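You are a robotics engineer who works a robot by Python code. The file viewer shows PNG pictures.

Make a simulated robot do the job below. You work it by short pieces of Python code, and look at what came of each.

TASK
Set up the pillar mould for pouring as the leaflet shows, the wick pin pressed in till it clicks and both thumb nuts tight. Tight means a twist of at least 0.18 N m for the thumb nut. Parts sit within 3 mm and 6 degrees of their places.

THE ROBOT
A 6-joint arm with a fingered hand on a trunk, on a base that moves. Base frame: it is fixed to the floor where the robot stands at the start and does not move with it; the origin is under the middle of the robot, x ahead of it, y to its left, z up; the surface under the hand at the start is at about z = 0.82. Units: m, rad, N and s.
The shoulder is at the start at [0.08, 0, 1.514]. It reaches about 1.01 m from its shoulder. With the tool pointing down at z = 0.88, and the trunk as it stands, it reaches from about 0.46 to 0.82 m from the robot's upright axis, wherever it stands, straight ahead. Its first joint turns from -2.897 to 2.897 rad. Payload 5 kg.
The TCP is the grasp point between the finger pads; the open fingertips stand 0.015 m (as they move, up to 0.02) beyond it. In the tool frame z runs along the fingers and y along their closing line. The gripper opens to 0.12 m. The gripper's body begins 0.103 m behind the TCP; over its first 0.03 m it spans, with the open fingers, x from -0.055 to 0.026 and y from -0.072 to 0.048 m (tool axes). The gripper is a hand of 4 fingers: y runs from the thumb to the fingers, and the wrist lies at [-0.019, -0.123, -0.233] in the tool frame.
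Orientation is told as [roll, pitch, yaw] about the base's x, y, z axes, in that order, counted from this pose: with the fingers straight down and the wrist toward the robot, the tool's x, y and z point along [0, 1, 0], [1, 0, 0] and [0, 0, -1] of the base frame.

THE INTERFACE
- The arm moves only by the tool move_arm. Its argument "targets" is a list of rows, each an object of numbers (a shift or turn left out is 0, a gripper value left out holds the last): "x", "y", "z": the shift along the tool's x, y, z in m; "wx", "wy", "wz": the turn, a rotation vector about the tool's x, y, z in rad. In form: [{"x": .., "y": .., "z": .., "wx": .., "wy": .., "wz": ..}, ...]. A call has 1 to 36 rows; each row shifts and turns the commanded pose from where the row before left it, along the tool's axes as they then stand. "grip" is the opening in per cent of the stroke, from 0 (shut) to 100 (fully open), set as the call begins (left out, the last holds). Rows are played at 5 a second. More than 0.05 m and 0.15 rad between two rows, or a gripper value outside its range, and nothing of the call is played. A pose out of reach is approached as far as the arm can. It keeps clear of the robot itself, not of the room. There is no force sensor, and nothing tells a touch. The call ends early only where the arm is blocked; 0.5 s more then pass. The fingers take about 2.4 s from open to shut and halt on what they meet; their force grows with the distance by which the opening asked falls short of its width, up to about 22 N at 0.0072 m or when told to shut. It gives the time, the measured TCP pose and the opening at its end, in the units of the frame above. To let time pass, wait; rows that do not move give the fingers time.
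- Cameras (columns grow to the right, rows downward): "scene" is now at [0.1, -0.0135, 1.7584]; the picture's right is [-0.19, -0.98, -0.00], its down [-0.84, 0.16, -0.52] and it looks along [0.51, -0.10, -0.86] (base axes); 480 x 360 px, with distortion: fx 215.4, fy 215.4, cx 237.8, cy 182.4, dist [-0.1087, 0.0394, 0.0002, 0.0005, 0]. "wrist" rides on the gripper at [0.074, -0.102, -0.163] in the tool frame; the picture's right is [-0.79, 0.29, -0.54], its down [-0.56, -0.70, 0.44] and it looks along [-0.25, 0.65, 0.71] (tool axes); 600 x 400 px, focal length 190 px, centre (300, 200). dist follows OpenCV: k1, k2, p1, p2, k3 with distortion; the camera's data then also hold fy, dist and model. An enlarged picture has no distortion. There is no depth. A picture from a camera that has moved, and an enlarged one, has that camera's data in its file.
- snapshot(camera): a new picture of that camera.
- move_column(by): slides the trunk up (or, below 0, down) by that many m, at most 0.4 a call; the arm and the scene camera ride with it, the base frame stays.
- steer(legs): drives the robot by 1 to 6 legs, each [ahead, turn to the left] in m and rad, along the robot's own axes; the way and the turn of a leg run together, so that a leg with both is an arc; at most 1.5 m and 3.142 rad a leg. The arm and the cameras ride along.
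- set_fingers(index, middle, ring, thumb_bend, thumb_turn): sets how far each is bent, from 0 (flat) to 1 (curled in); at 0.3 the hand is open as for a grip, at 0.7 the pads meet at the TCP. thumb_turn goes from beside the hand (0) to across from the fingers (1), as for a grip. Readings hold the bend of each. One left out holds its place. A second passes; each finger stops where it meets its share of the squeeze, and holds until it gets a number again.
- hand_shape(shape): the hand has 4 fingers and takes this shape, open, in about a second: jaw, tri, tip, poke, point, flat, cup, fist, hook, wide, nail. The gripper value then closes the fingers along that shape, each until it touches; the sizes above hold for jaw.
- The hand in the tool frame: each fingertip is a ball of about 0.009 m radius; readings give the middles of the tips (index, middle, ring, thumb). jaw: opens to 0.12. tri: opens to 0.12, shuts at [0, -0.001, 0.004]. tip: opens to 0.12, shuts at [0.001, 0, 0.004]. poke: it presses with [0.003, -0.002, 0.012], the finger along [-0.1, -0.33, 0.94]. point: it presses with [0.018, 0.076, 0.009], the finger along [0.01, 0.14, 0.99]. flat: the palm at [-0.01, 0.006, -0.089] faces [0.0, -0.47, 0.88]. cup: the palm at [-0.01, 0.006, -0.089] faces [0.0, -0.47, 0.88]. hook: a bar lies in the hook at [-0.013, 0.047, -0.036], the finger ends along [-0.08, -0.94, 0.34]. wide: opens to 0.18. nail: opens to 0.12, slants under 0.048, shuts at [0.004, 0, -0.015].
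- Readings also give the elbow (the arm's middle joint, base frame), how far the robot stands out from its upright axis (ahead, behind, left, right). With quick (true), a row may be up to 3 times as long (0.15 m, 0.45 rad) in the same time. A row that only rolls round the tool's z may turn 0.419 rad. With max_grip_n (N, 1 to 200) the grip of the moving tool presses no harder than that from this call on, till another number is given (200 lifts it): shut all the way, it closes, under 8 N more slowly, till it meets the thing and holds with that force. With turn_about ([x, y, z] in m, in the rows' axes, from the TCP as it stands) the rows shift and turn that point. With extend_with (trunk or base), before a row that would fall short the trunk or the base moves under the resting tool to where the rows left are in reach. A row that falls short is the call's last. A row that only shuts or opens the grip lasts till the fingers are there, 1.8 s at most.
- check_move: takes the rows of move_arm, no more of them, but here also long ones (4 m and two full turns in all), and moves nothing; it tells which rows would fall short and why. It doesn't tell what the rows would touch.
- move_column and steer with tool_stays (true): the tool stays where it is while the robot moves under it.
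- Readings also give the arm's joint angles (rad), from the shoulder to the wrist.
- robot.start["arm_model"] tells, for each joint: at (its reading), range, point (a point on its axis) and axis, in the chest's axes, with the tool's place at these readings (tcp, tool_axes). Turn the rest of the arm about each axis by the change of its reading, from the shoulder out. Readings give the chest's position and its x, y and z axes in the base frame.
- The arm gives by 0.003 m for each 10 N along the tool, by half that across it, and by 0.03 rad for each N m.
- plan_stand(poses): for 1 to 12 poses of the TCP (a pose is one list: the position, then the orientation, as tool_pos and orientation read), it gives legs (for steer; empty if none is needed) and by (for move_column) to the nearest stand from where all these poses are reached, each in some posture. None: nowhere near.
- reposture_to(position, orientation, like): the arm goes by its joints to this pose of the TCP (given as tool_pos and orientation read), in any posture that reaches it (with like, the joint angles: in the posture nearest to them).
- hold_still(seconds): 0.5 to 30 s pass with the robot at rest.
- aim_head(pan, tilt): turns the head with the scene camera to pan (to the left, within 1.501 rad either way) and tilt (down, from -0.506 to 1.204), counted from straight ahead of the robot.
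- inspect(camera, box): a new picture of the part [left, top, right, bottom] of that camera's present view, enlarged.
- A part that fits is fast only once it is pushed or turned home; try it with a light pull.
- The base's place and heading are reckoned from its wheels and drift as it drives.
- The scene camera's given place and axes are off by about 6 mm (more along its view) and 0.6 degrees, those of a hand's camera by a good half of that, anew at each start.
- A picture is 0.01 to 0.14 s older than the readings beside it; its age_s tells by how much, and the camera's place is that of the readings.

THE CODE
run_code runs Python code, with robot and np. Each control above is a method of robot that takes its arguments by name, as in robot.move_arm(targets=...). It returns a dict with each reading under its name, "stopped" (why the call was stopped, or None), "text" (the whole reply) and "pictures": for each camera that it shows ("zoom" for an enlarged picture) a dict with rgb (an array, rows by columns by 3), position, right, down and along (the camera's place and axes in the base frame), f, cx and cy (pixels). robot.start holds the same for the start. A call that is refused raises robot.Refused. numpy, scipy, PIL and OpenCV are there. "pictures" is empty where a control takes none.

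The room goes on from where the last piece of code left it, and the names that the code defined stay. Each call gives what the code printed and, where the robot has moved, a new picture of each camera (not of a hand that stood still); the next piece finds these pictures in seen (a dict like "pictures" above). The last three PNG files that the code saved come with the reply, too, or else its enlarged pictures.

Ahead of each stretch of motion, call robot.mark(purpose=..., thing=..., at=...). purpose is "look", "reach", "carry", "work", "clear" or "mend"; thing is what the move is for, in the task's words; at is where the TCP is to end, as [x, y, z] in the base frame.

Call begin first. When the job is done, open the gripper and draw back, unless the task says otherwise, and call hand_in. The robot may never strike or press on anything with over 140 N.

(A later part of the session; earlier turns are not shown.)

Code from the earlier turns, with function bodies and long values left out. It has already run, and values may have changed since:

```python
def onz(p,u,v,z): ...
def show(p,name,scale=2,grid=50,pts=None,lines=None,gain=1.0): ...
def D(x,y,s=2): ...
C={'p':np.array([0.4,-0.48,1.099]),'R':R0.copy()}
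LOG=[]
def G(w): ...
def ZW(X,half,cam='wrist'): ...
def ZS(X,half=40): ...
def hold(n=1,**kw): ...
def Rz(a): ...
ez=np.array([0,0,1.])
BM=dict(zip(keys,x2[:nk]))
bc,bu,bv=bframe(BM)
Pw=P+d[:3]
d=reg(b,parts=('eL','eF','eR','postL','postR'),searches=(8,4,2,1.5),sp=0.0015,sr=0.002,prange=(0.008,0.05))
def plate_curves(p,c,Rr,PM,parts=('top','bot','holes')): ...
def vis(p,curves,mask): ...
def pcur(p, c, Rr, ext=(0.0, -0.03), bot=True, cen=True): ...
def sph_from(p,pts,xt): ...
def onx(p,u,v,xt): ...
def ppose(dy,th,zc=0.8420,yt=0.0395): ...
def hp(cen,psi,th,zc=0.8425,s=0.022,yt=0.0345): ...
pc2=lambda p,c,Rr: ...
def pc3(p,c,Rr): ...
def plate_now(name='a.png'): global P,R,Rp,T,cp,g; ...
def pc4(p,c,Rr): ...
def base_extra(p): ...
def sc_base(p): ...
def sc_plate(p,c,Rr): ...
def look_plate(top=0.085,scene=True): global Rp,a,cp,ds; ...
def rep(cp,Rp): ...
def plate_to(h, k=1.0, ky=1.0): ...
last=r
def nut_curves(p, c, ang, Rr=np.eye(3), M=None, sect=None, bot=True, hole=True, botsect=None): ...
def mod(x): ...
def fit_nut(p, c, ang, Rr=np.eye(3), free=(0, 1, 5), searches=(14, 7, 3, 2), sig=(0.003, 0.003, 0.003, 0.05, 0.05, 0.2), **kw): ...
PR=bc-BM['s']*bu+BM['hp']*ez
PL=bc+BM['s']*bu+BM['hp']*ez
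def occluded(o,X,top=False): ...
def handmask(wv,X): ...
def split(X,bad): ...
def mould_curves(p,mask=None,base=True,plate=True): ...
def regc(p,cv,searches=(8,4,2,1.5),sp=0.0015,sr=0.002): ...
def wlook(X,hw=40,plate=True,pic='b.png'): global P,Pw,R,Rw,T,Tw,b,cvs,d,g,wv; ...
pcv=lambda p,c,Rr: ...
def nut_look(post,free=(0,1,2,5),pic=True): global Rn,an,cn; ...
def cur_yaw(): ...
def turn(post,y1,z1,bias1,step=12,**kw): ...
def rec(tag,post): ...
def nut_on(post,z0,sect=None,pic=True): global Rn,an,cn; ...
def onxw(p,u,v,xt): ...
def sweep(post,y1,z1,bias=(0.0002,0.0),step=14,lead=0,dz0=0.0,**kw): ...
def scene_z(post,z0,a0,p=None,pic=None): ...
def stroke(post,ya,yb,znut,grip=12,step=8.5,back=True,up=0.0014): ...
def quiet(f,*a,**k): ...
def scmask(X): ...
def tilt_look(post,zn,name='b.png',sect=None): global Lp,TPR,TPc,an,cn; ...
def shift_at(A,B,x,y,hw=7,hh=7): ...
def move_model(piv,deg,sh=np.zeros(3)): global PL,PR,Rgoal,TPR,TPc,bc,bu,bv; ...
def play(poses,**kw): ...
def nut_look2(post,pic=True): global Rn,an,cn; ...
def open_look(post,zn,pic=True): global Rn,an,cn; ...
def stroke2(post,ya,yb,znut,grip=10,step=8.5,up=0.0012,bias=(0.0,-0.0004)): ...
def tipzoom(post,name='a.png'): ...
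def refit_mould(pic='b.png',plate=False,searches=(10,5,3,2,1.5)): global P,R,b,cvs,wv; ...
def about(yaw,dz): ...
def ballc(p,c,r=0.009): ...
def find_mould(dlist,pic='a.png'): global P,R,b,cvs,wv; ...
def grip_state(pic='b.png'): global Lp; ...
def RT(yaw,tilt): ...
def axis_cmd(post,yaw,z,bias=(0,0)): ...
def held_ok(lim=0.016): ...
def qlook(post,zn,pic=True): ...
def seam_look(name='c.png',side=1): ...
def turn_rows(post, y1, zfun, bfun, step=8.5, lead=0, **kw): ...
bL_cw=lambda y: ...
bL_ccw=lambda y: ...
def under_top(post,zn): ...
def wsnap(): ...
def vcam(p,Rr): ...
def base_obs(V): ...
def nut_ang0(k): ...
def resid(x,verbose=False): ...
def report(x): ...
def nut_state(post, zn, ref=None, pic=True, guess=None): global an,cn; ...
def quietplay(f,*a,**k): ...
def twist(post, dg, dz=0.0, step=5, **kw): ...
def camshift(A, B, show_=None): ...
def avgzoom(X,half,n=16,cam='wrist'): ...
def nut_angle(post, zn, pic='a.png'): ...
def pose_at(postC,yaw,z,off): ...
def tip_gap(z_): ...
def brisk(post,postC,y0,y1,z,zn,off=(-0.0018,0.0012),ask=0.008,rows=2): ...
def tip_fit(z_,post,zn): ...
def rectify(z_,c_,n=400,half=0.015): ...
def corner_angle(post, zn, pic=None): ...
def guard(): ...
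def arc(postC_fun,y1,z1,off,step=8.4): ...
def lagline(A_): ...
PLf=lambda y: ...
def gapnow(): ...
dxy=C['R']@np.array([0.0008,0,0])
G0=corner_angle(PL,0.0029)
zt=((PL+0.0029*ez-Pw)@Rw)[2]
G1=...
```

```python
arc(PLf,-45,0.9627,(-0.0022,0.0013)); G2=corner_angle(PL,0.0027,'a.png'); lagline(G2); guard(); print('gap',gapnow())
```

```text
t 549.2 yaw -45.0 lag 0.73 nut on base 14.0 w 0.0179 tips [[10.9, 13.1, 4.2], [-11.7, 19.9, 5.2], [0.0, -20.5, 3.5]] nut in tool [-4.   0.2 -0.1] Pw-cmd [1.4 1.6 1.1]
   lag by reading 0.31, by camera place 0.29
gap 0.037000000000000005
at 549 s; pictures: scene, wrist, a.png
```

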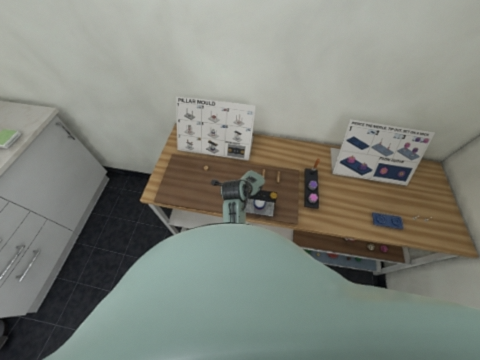

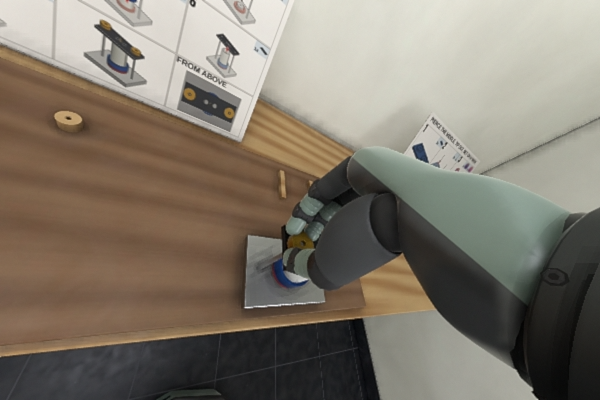

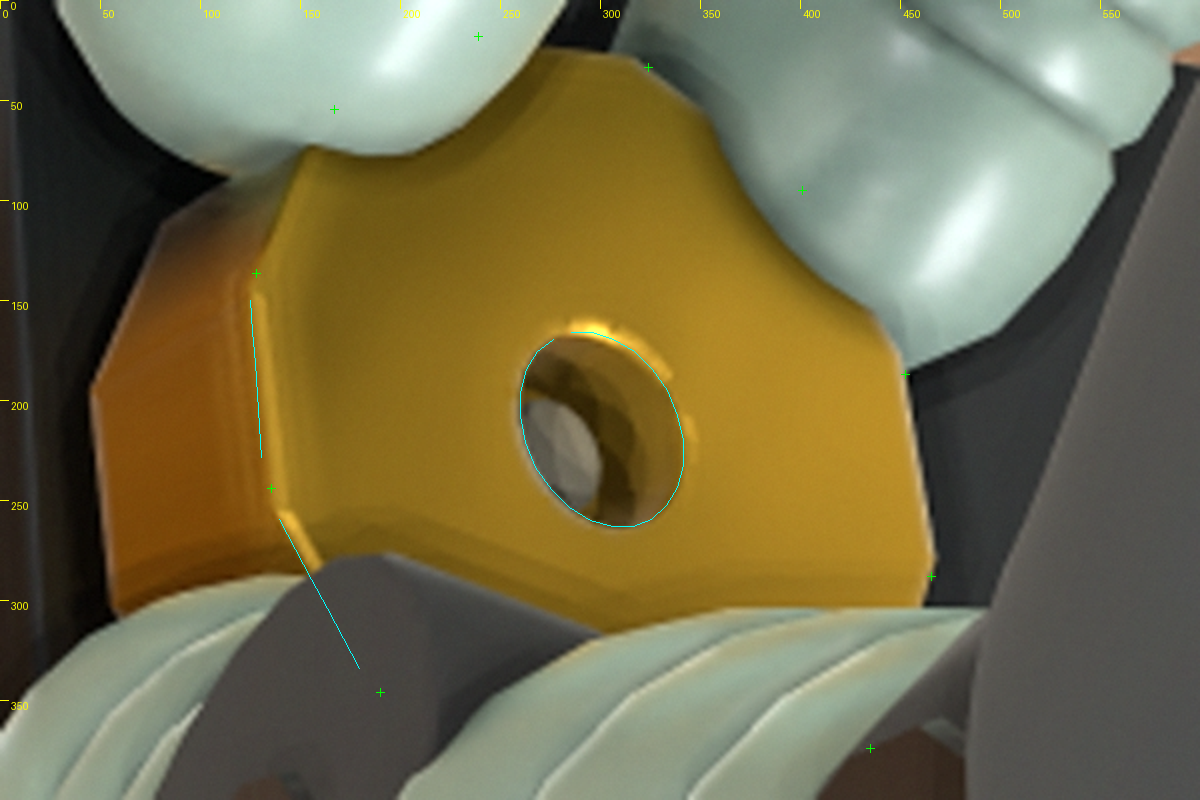

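```python
print('reg',(d*1000).round(1),'pos-cmd',((np.array(last['tool_pos'])-C['p'])*1000).round(1))
y0=cur_yaw(); n=10; w_=np.ones(n); w_[0]=w_[-1]=0.5; u_=np.cumsum(w_)/w_.sum()
quietplay(play,[pose_at(PLf(y0+(-113-y0)*s_),y0+(-113-y0)*s_,0.9627-0.0005*s_,(-0.0022+0.0016*min(1,2*s_),0.0013)) for s_ in u_])
G3=corner_angle(PL,0.0025,'a.png'); lagline(G3); guard(); print('gap',gapnow())
quietplay(hold,1,grip=G(0.034))
G4=wsnap(); lagline(G4); xs_=camshift(G3,G4); print('twist by wrist spring-back: %.2f N m'%(-xs_[5]/0.03))
aL4,nt=nut_angle(PL,0.0025,'b.png'); tzL4=tipzoom(PL,'c.png')
```

```text
reg [-2.1 -2.9 -1.5 -1.1  0.   7.6] pos-cmd [2.7 4.2 2.2]
 t 551.7 yaw -113.0 lag -0.52 nut on base 28.1 w 0.0064 tips [[10.8, 9.7, 4.3], [-9.6, 15.4, 6.3], [1.2, -13.3, 3.3]] nut in tool [-8.2 -3.   4.9] Pw-cmd [ 3.5 -6.9  6.7]
   lag by reading -0.33, by camera place -0.40
gap 0.025849999999999998
   lag by reading -0.27, by camera place -0.45
 hand moved mm [-1.96  4.36 -1.61] in tool [-3.5  -3.32  1.46] turned deg [ 0.656  0.412 -0.055] +- 0.016 n [50, 46] res 0.166
twist by wrist spring-back: 0.03 N m
 t 552.6 yaw -113.0 nut on base 15.4 fit 1.40 nut in tool [-6.9 -1.4  2.5] under [1.4 1.6 1.7] Pw-cmd [ 1.8 -2.6  4.2] reg [ 0.8 -3.9  2.6 -4.1 -1.6 -1.3] w 0.0331
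at 553 s; pictures: scene, wrist, a.png, b.png, c.png
```

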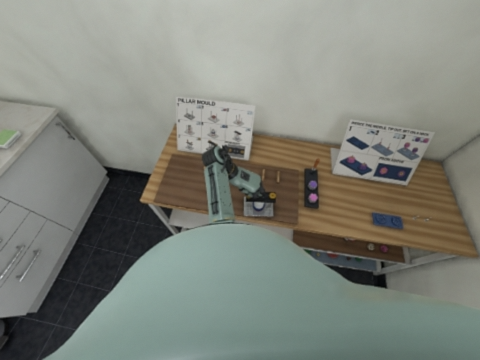

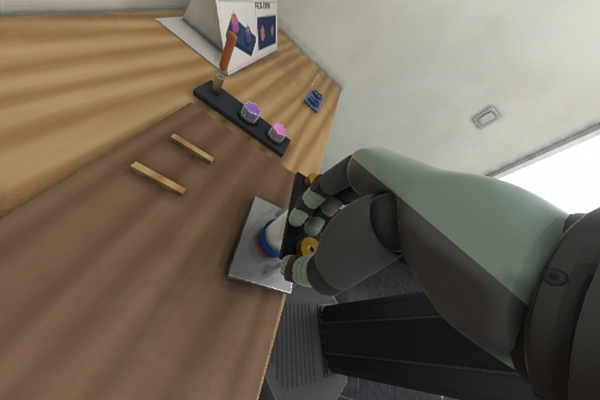

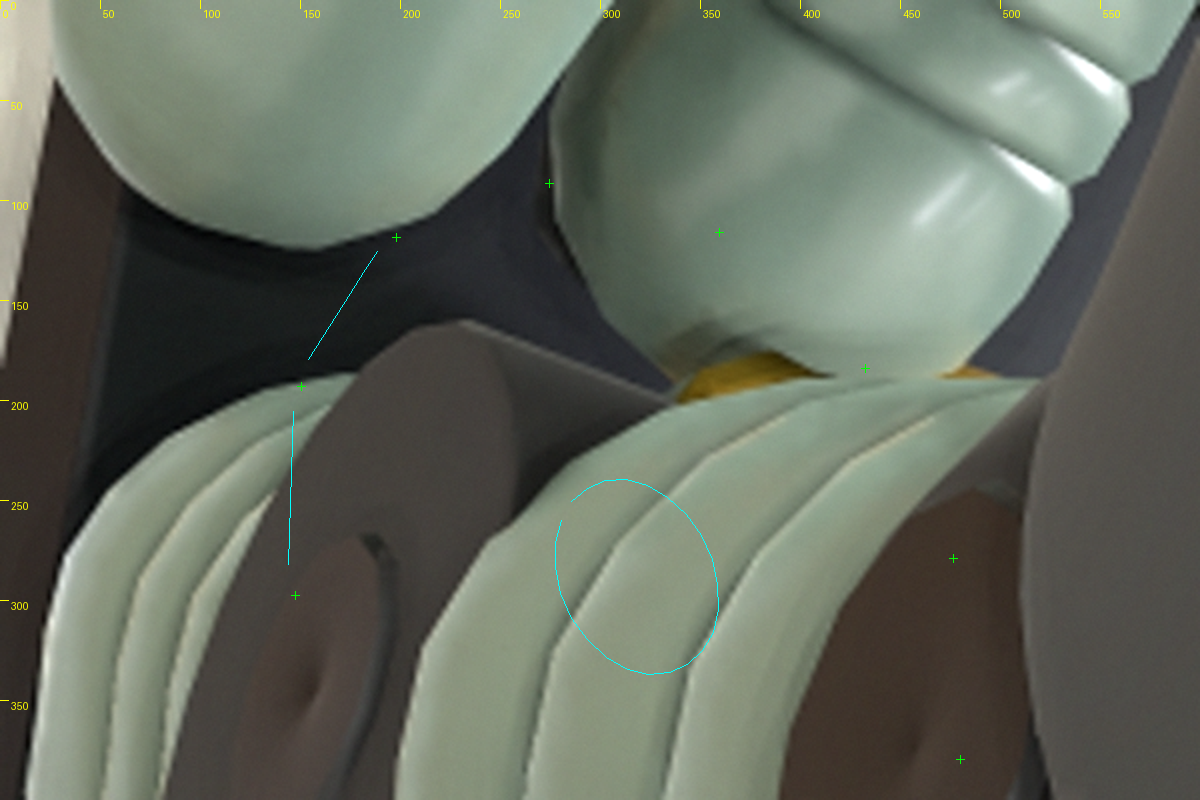

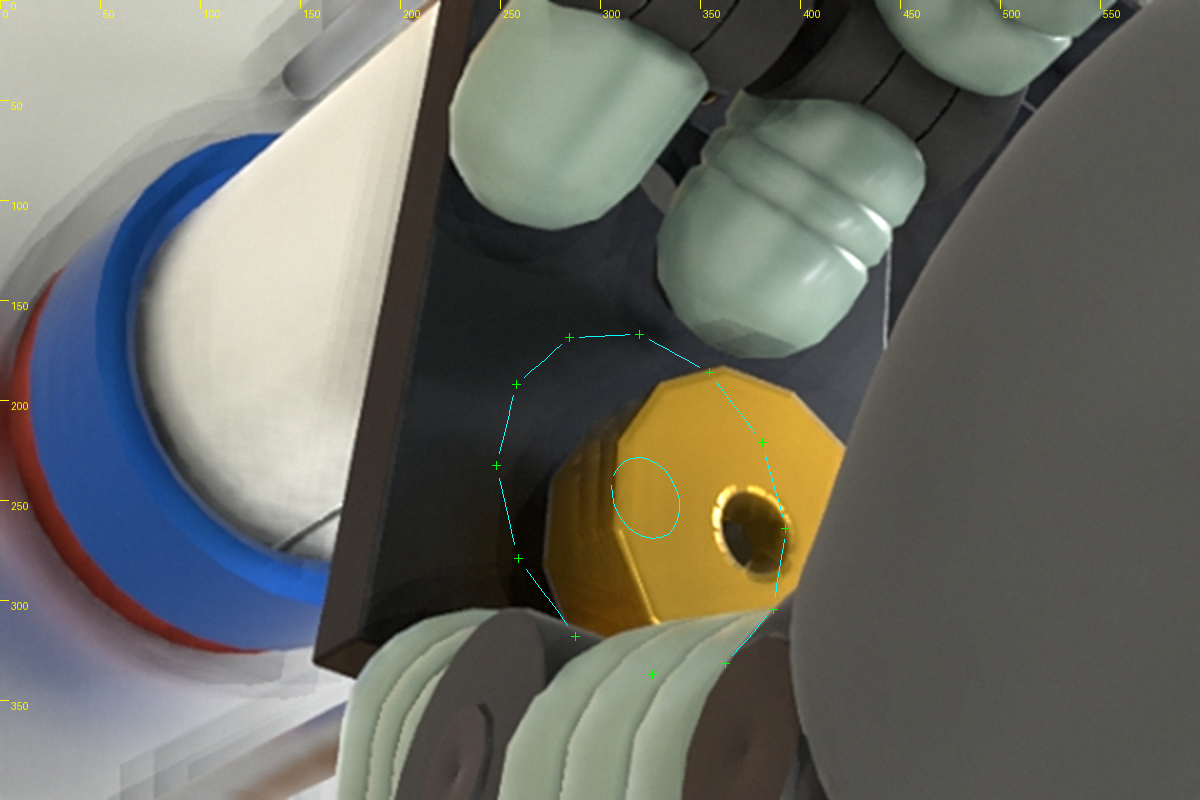

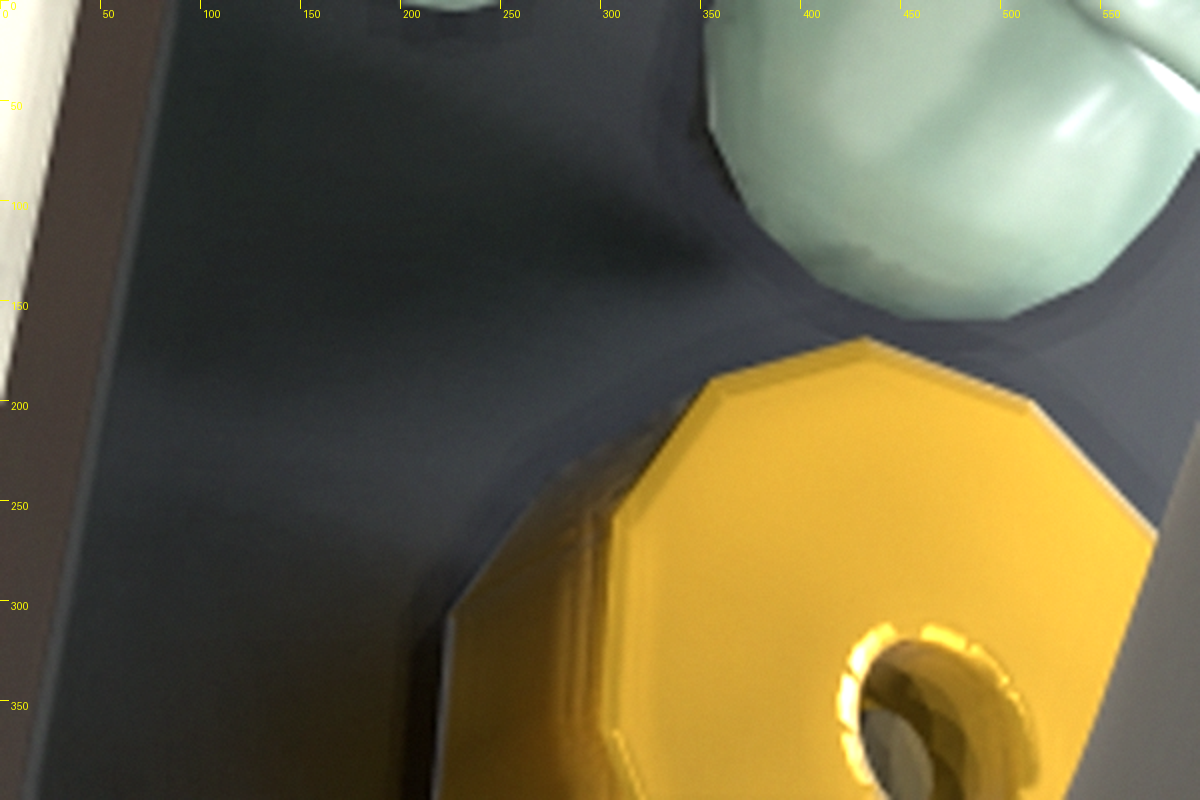

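```python
bc_prev=bc.copy(); yaw_prev=BM['yaw']; PL_prev=PL.copy()
wv=wsnap(); zb=ZW(bc+[0,0,0.07],135); show(zb,'a.png',2,gain=1.4)
show(ZS(bc+[0,0,0.05],36),'b.png',2,gain=1.3)
print(last['fingertips'],np.array(last['tool_pos'])-C['p'])
```

```text
[[0.0114, 0.0253, 0.0054], [-0.0106, 0.0268, 0.0056], [-0.0331, -0.0081, -0.0662], [-0.0009, -0.0276, 0.0029]] [-0.0004  0.0032  0.0008]
at 553 s; pictures: a.png, b.png
```

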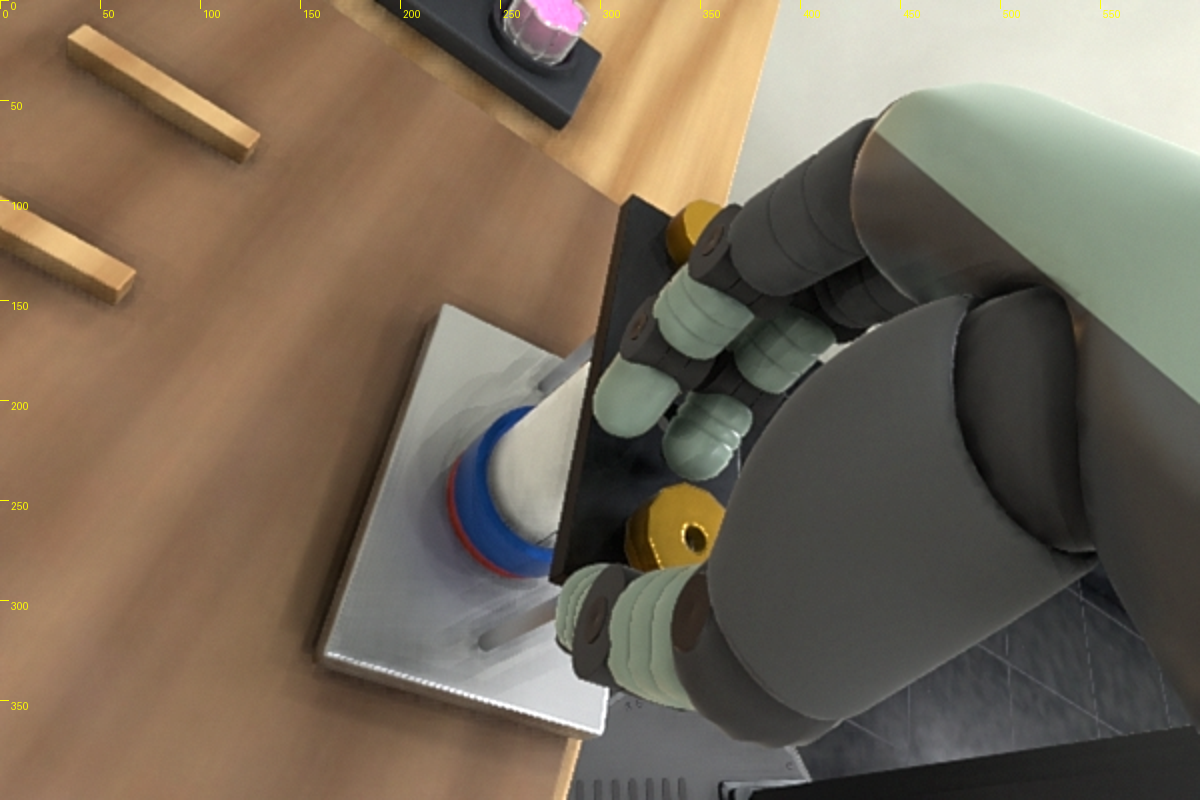

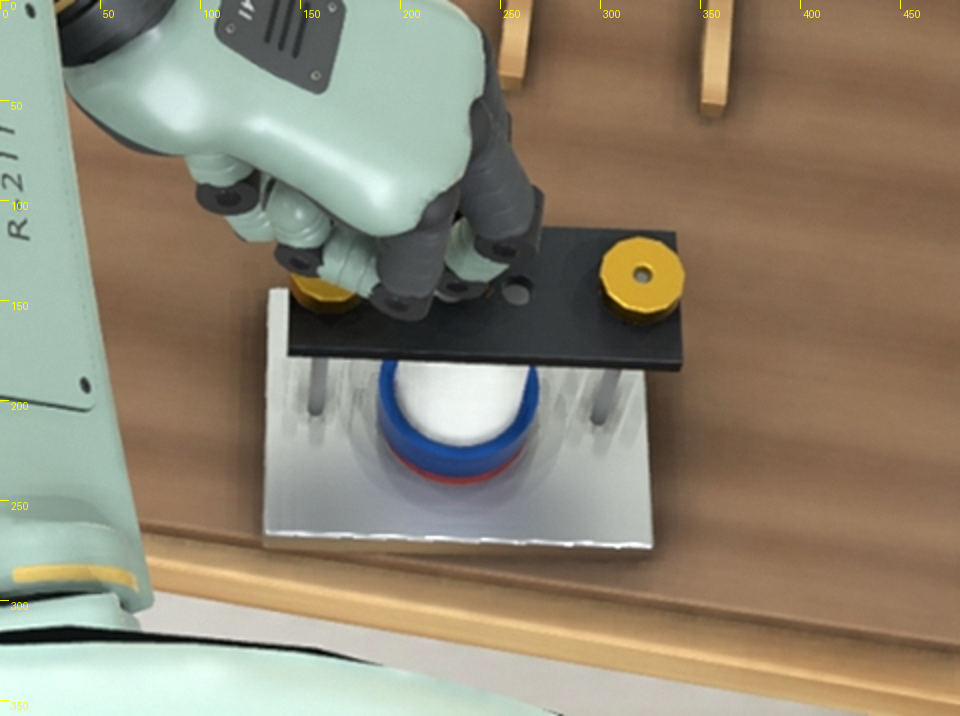

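```python
import inspect as _ins
zb=ZW(bc+[0,0,0.07],120); show(zb,'a.png',2,gain=1.4)
zs=ZS(bc+[0,0,0.07],36); show(zs,'b.png',2,gain=1.2)
```

```text
at 553 s; pictures: a.png, b.png
```

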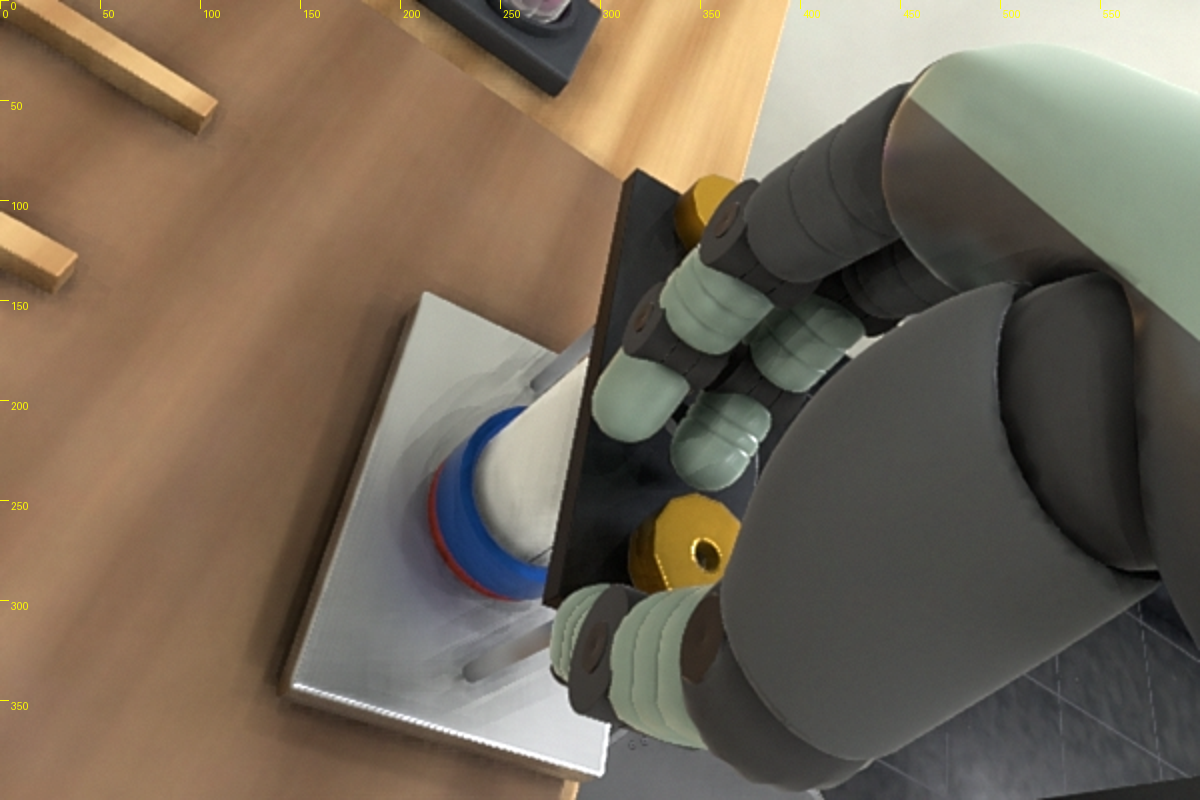

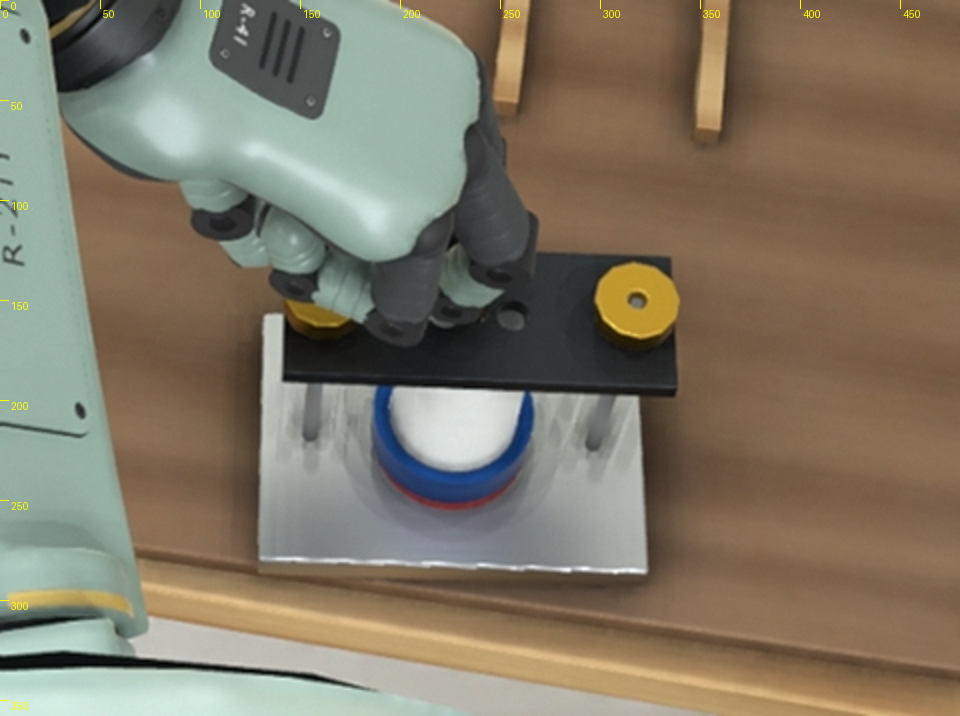

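```python
obs=np.array([onz(zb,*D(u,v),bc[2]) for u,v in [(426,293),(290,686),(604,775),(469,674),(535,388)]])
mod=np.array([bc-BM['a']*bu-BM['b']*bv,bc+BM['a']*bu-BM['b']*bv,bc+BM['a']*bu+BM['b']*bv,bc+BM['s']*bu,bc-BM['s']*bu])
print(bu,bv); print(obs); print(mod)
A_=mod[:,:2]-mod[:,:2].mean(0); B_=obs[:,:2]-obs[:,:2].mean(0)
th=np.arctan2((A_[:,0]*B_[:,1]-A_[:,1]*B_[:,0]).sum(),(A_*B_).sum())
print(np.degrees(th), np.linalg.norm(A_@Rz(np.degrees(th))[:2,:2].T-B_,axis=1))
```

```text
[0.3191 0.9477 0.    ] [ 0.9477 -0.3191  0.    ]
[[ 0.54   -0.2655  0.8483]
 [ 0.5703 -0.1316  0.8483]
 [ 0.4736 -0.1106  0.8483]
 [ 0.5191 -0.1374  0.8483]
 [ 0.4964 -0.2377  0.8483]]
[[ 0.4428 -0.2457  0.8483]
 [ 0.4872 -0.1138  0.8483]
 [ 0.581  -0.1454  0.8483]
 [ 0.5284 -0.1465  0.8483]
 [ 0.4954 -0.2445  0.8483]]
40.60185063477603 [0.0258 0.1083 0.0809 0.0042 0.0574]
at 553 s; pictures: none, as the robot has not moved
```

```python
mod=np.array([bc-BM['a']*bu+BM['b']*bv,bc+BM['a']*bu+BM['b']*bv,bc+BM['a']*bu-BM['b']*bv,bc+BM['s']*bu,bc-BM['s']*bu])
A_=mod[:,:2]-mod[:,:2].mean(0); B_=obs[:,:2]-obs[:,:2].mean(0)
th=np.arctan2((A_[:,0]*B_[:,1]-A_[:,1]*B_[:,0]).sum(),(A_*B_).sum())
print(np.degrees(th), np.linalg.norm(A_@Rz(np.degrees(th))[:2,:2].T-B_,axis=1))
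move_model(mod.mean(0),np.degrees(th),np.r_[obs[:,:2].mean(0)-mod[:,:2].mean(0),0])
print(bc,np.degrees(BM['yaw']))
refit_mould('b.png',plate=False)
refit_mould('b.png',plate=False,searches=(4,2,1.5))
wlook(PL,45,pic='a.png')
print(PL,PR,(bc[:2]-np.array([0.5146,-0.1970]))*1000)
```

```text
6.127215499232527 [0.0013 0.0008 0.0013 0.0007 0.0009]
[ 0.5072 -0.188   0.8483] 77.52058294990489
mould moved [ 0.26 -0.45] -0.13 res 0.15 83 bc [ 0.5074 -0.1885  0.8483] yaw 77.39
mould moved [-0.02 -0.03] 0.02 res 0.18 84 bc [ 0.5074 -0.1885  0.8483] yaw 77.41
 reg [-0.03  0.6   0.36 -1.86 -0.62  0.15] 0.15 111
 Pw-cmd [0.92 2.1  1.92] ori [   0.13   -2.94 -113.45]
[ 0.5187 -0.138   0.9612] [ 0.4962 -0.239   0.9612] [-7.1744  8.5113]
at 553 s; pictures: b.png, a.png
```

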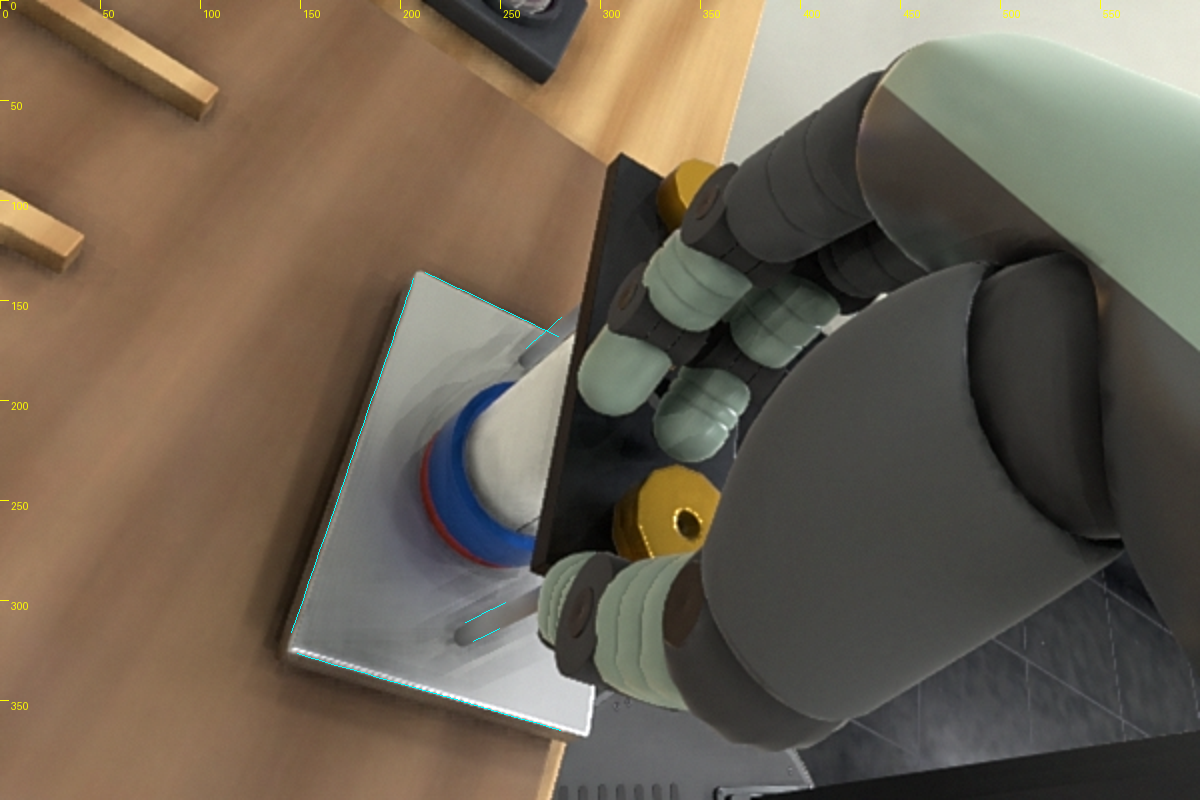

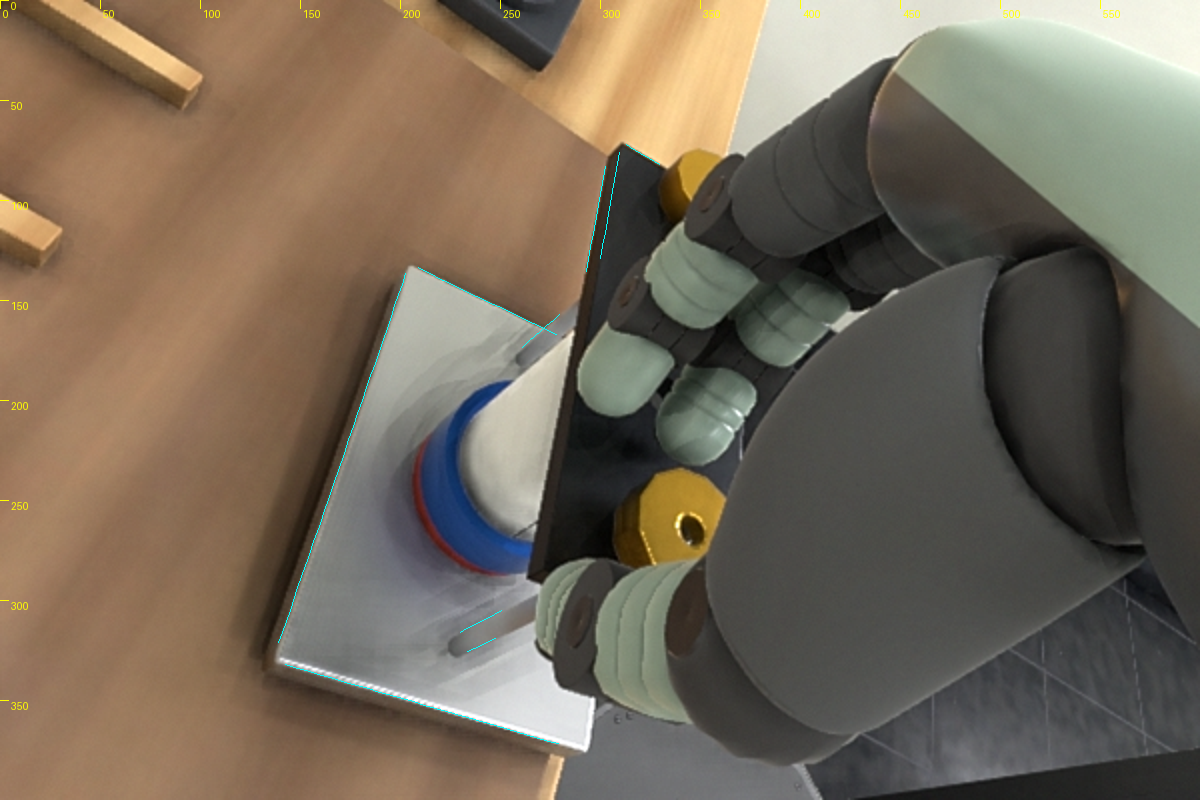

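```python
rel,nt=nut_angle(PL,0.0026,'a.png')
pc_=C['p']+C['R']@nt; print('postC now',pc_,'PLf',PLf(cur_yaw()),(pc_-PLf(cur_yaw()))*1000)
print(C['p'],cur_yaw())
z_=tipzoom(PL,'b.png')
for L_ in LOG[-12:]: print(L_ if not isinstance(L_,dict) else {k:L_[k] for k in list(L_)[:6]})
```

```text
0.0261, 0.0056], [-0.0122, 0.0266, 0.0052], [-0.0335, -0.008, -0.0646], [0.0001, -0.0268, 0.0025]]\njoint angles: [0.559, 0.023, 0.0, 1.808, 0.527, -1.388, -0.887]\nelbow: [0.1208, -0.0268, 1.1426]\njoints allow a turn about the tool's z of: [2.443, -1.222]\ntrunk travel left (down, up): [-0.829, 0.011]\nrobot x, y, heading: [-0.0024, -0.0015, 0.003]\nstands out: [0.6, 0.296, 0.338, 0.338]\nchest position: [-0.0006, 0.0003, 1.5488]\nchest axes: [[1.0, 0.0, -0.0001], [0.0, 1.0, 0.0001], [0.0001, -0.0001, 1.0]]\nhead pan, tilt: [-0.187, 1.026]", 't': 545.6, 'tool_pos': [0.5265, -0.1425, 0.9653], 'orientation': [-0.009, -0.041, 0.347], 'width': 0.0343, 'shape': 'tri', 'bend': [0.58, 0.59, 0.95, 0.58, 1.0], 'fingertips': [[0.0113, 0.0261, 0.0056], [-0.0122, 0.0266, 0.0052], [-0.0335, -0.008, -0.0646], [0.0001, -0.0268, 0.0025]], 'joint angles': [0.559, 0.023, 0.0, 1.808, 0.527, -1.388, -0.887], 'elbow': [0.1208, -0.0268, 1.1426], "joints allow a turn about the tool's z of": [2.443, -1.222], 'trunk travel left (down, up)': [-0.829, 0.011], 'robot x, y, heading': [-0.0024, -0.0015, 0.003], 'stands out': [0.6, 0.296, 0.338, 0.338], 'chest position': [-0.0006, 0.0003, 1.5488], 'chest axes': [[1.0, 0.0, -0.0001], [0.0, 1.0, 0.0001], [0.0001, -0.0001, 1.0]], 'head pan, tilt': [-0.187, 1.026], 'pictures': {}})
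(array([ 0.5267, -0.1451,  0.9632]), array([[-0.342 ,  0.9387,  0.0426],
       [ 0.9397,  0.3417,  0.0155],
       [ 0.    ,  0.0454, -0.999 ]]), {'stopped': None, 'text': "t: 546.9\ntool_pos: [0.5269, -0.1427, 0.9653]\norientation: [-0.009, -0.041, 0.347]\nwidth: 0.0197\nshape: tri\nbend: [0.65, 0.63, 0.98, 0.63, 1.0]\nfingertips: [[0.0101, 0.0166, 0.0038], [-0.0127, 0.0191, 0.0041], [-0.0332, -0.0074, -0.0705], [0.0, -0.0205, 0.0035]]\njoint angles: [0.557, 0.024, 0.0, 1.806, 0.527, -1.386, -0.888]\nelbow: [0.1208, -0.0268, 1.1426]\njoints allow a turn about the tool's z of: [2.443, -1.222]\ntrunk travel left (down, up): [-0.829, 0.011]\nrobot x, y, heading: [-0.0024, -0.0015, 0.003]\nstands out: [0.596, 0.296, 0.338, 0.338]\nchest position: [-0.0006, 0.0005, 1.5488]\nchest axes: [[1.0, 0.0001, 0.0], [-0.0001, 1.0, -0.0001], [0.0, 0.0001, 1.0]]\nhead pan, tilt: [-0.187, 1.026]", 't': 546.9, 'tool_pos': [0.5269, -0.1427, 0.9653], 'orientation': [-0.009, -0.041, 0.347], 'width': 0.0197, 'shape': 'tri', 'bend': [0.65, 0.63, 0.98, 0.63, 1.0], 'fingertips': [[0.0101, 0.0166, 0.0038], [-0.0127, 0.0191, 0.0041], [-0.0332, -0.0074, -0.0705], [0.0, -0.0205, 0.0035]], 'joint angles': [0.557, 0.024, 0.0, 1.806, 0.527, -1.386, -0.888], 'elbow': [0.1208, -0.0268, 1.1426], "joints allow a turn about the tool's z of": [2.443, -1.222], 'trunk travel left (down, up)': [-0.829, 0.011], 'robot x, y, heading': [-0.0024, -0.0015, 0.003], 'stands out': [0.596, 0.296, 0.338, 0.338], 'chest position': [-0.0006, 0.0005, 1.5488], 'chest axes': [[1.0, 0.0001, 0.0], [-0.0001, 1.0, -0.0001], [0.0, 0.0001, 1.0]], 'head pan, tilt': [-0.187, 1.026], 'pictures': {}})
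(array([ 0.5299, -0.1447,  0.9627]), array([[ 0.7071,  0.7064,  0.0321],
       [ 0.7071, -0.7064, -0.0321],
       [-0.    ,  0.0454, -0.999 ]]), {'stopped': None, 'text': "t: 549.2\ntool_pos: [0.5326, -0.1405, 0.9649]\norientation: [-0.005, -0.055, -0.78]\nwidth: 0.0179\nshape: tri\nbend: [0.69, 0.62, 1.0, 0.63, 1.0]\nfingertips: [[0.0109, 0.0131, 0.0042], [-0.0117, 0.0199, 0.0052], [-0.0337, -0.0051, -0.0783], [0.0, -0.0205, 0.0035]]\njoint angles: [0.173, -0.072, 0.0, 1.906, -0.4, -1.255, 0.618]\nelbow: [0.0897, -0.0011, 1.1418]\njoints allow a turn about the tool's z of: [1.222, -2.443]\ntrunk travel left (down, up): [-0.829, 0.011]\nrobot x, y, heading: [-0.0023, -0.0015, 0.003]\nstands out: [0.583, 0.296, 0.338, 0.338]\nchest position: [0.0014, 0.0008, 1.5496]\nchest axes: [[1.0, 0.0003, -0.0008], [-0.0003, 1.0, -0.0007], [0.0008, 0.0007, 1.0]]\nhead pan, tilt: [-0.187, 1.026]", 't': 549.2, 'tool_pos': [0.5326, -0.1405, 0.9649], 'orientation': [-0.005, -0.055, -0.78], 'width': 0.0179, 'shape': 'tri', 'bend': [0.69, 0.62, 1.0, 0.63, 1.0], 'fingertips': [[0.0109, 0.0131, 0.0042], [-0.0117, 0.0199, 0.0052], [-0.0337, -0.0051, -0.0783], [0.0, -0.0205, 0.0035]], 'joint angles': [0.173, -0.072, 0.0, 1.906, -0.4, -1.255, 0.618], 'elbow': [0.0897, -0.0011, 1.1418], "joints allow a turn about the tool's z of": [1.222, -2.443], 'trunk travel left (down, up)': [-0.829, 0.011], 'robot x, y, heading': [-0.0023, -0.0015, 0.003], 'stands out': [0.583, 0.296, 0.338, 0.338], 'chest position': [0.0014, 0.0008, 1.5496], 'chest axes': [[1.0, 0.0003, -0.0008], [-0.0003, 1.0, -0.0007], [0.0008, 0.0007, 1.0]], 'head pan, tilt': [-0.187, 1.026], 'pictures': {}})
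(array([ 0.5319, -0.1463,  0.9622]), array([[ 0.9205, -0.3903, -0.0177],
       [-0.3907, -0.9196, -0.0418],
       [ 0.    ,  0.0454, -0.999 ]]), {'stopped': None, 'text': "t: 551.7\ntool_pos: [0.5335, -0.1473, 0.9681]\norientation: [0.008, -0.053, -1.978]\nwidth: 0.0064\nshape: tri\nbend: [0.7, 0.65, 0.98, 0.67, 1.0]\nfingertips: [[0.0108, 0.0097, 0.0043], [-0.0096, 0.0154, 0.0063], [-0.0335, -0.0076, -0.07], [0.0012, -0.0133, 0.0033]]\njoint angles: [0.03, 0.271, 0.0, 1.487, -0.705, -1.948, 1.747]\nelbow: [0.2283, -0.0032, 1.1683]\njoints allow a turn about the tool's z of: [0.0, -3.491]\ntrunk travel left (down, up): [-0.829, 0.011]\nrobot x, y, heading: [-0.0024, -0.0015, 0.003]\nstands out: [0.669, 0.296, 0.338, 0.338]\nchest position: [-0.0002, -0.0017, 1.5495]\nchest axes: [[1.0, 0.0, -0.0002], [0.0, 1.0, 0.0008], [0.0002, -0.0008, 1.0]]\nhead pan, tilt: [-0.187, 1.026]", 't': 551.7, 'tool_pos': [0.5335, -0.1473, 0.9681], 'orientation': [0.008, -0.053, -1.978], 'width': 0.0064, 'shape': 'tri', 'bend': [0.7, 0.65, 0.98, 0.67, 1.0], 'fingertips': [[0.0108, 0.0097, 0.0043], [-0.0096, 0.0154, 0.0063], [-0.0335, -0.0076, -0.07], [0.0012, -0.0133, 0.0033]], 'joint angles': [0.03, 0.271, 0.0, 1.487, -0.705, -1.948, 1.747], 'elbow': [0.2283, -0.0032, 1.1683], "joints allow a turn about the tool's z of": [0.0, -3.491], 'trunk travel left (down, up)': [-0.829, 0.011], 'robot x, y, heading': [-0.0024, -0.0015, 0.003], 'stands out': [0.669, 0.296, 0.338, 0.338], 'chest position': [-0.0002, -0.0017, 1.5495], 'chest axes': [[1.0, 0.0, -0.0002], [0.0, 1.0, 0.0008], [0.0002, -0.0008, 1.0]], 'head pan, tilt': [-0.187, 1.026], 'pictures': {}})
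(array([ 0.5319, -0.1463,  0.9622]), array([[ 0.9205, -0.3903, -0.0177],
       [-0.3907, -0.9196, -0.0418],
       [ 0.    ,  0.0454, -0.999 ]]), {'stopped': None, 'text': "t: 552.6\ntool_pos: [0.5315, -0.1431, 0.963]\norientation: [0.0, -0.05, -1.977]\nwidth: 0.0331\nshape: tri\nbend: [0.59, 0.58, 0.95, 0.59, 1.0]\nfingertips: [[0.0114, 0.0253, 0.0054], [-0.0106, 0.0268, 0.0056], [-0.0331, -0.0081, -0.0662], [-0.0009, -0.0276, 0.0029]]\njoint angles: [0.026, 0.269, 0.0, 1.484, -0.696, -1.953, 1.749]\nelbow: [0.2283, -0.0032, 1.1683]\njoints allow a turn about the tool's z of: [0.0, -3.491]\ntrunk travel left (down, up): [-0.829, 0.011]\nrobot x, y, heading: [-0.0024, -0.0015, 0.003]\nstands out: [0.669, 0.296, 0.338, 0.338]\nchest position: [0.0003, -0.0008, 1.5494]\nchest axes: [[1.0, 0.0004, -0.0001], [-0.0004, 1.0, 0.0003], [0.0001, -0.0003, 1.0]]\nhead pan, tilt: [-0.187, 1.026]", 't': 552.6, 'tool_pos': [0.5315, -0.1431, 0.963], 'orientation': [0.0, -0.05, -1.977], 'width': 0.0331, 'shape': 'tri', 'bend': [0.59, 0.58, 0.95, 0.59, 1.0], 'fingertips': [[0.0114, 0.0253, 0.0054], [-0.0106, 0.0268, 0.0056], [-0.0331, -0.0081, -0.0662], [-0.0009, -0.0276, 0.0029]], 'joint angles': [0.026, 0.269, 0.0, 1.484, -0.696, -1.953, 1.749], 'elbow': [0.2283, -0.0032, 1.1683], "joints allow a turn about the tool's z of": [0.0, -3.491], 'trunk travel left (down, up)': [-0.829, 0.011], 'robot x, y, heading': [-0.0024, -0.0015, 0.003], 'stands out': [0.669, 0.296, 0.338, 0.338], 'chest position': [0.0003, -0.0008, 1.5494], 'chest axes': [[1.0, 0.0004, -0.0001], [-0.0004, 1.0, 0.0003], [0.0001, -0.0003, 1.0]], 'head pan, tilt': [-0.187, 1.026], 'pictures': {}})
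at 553 s; pictures: a.png, b.png
```

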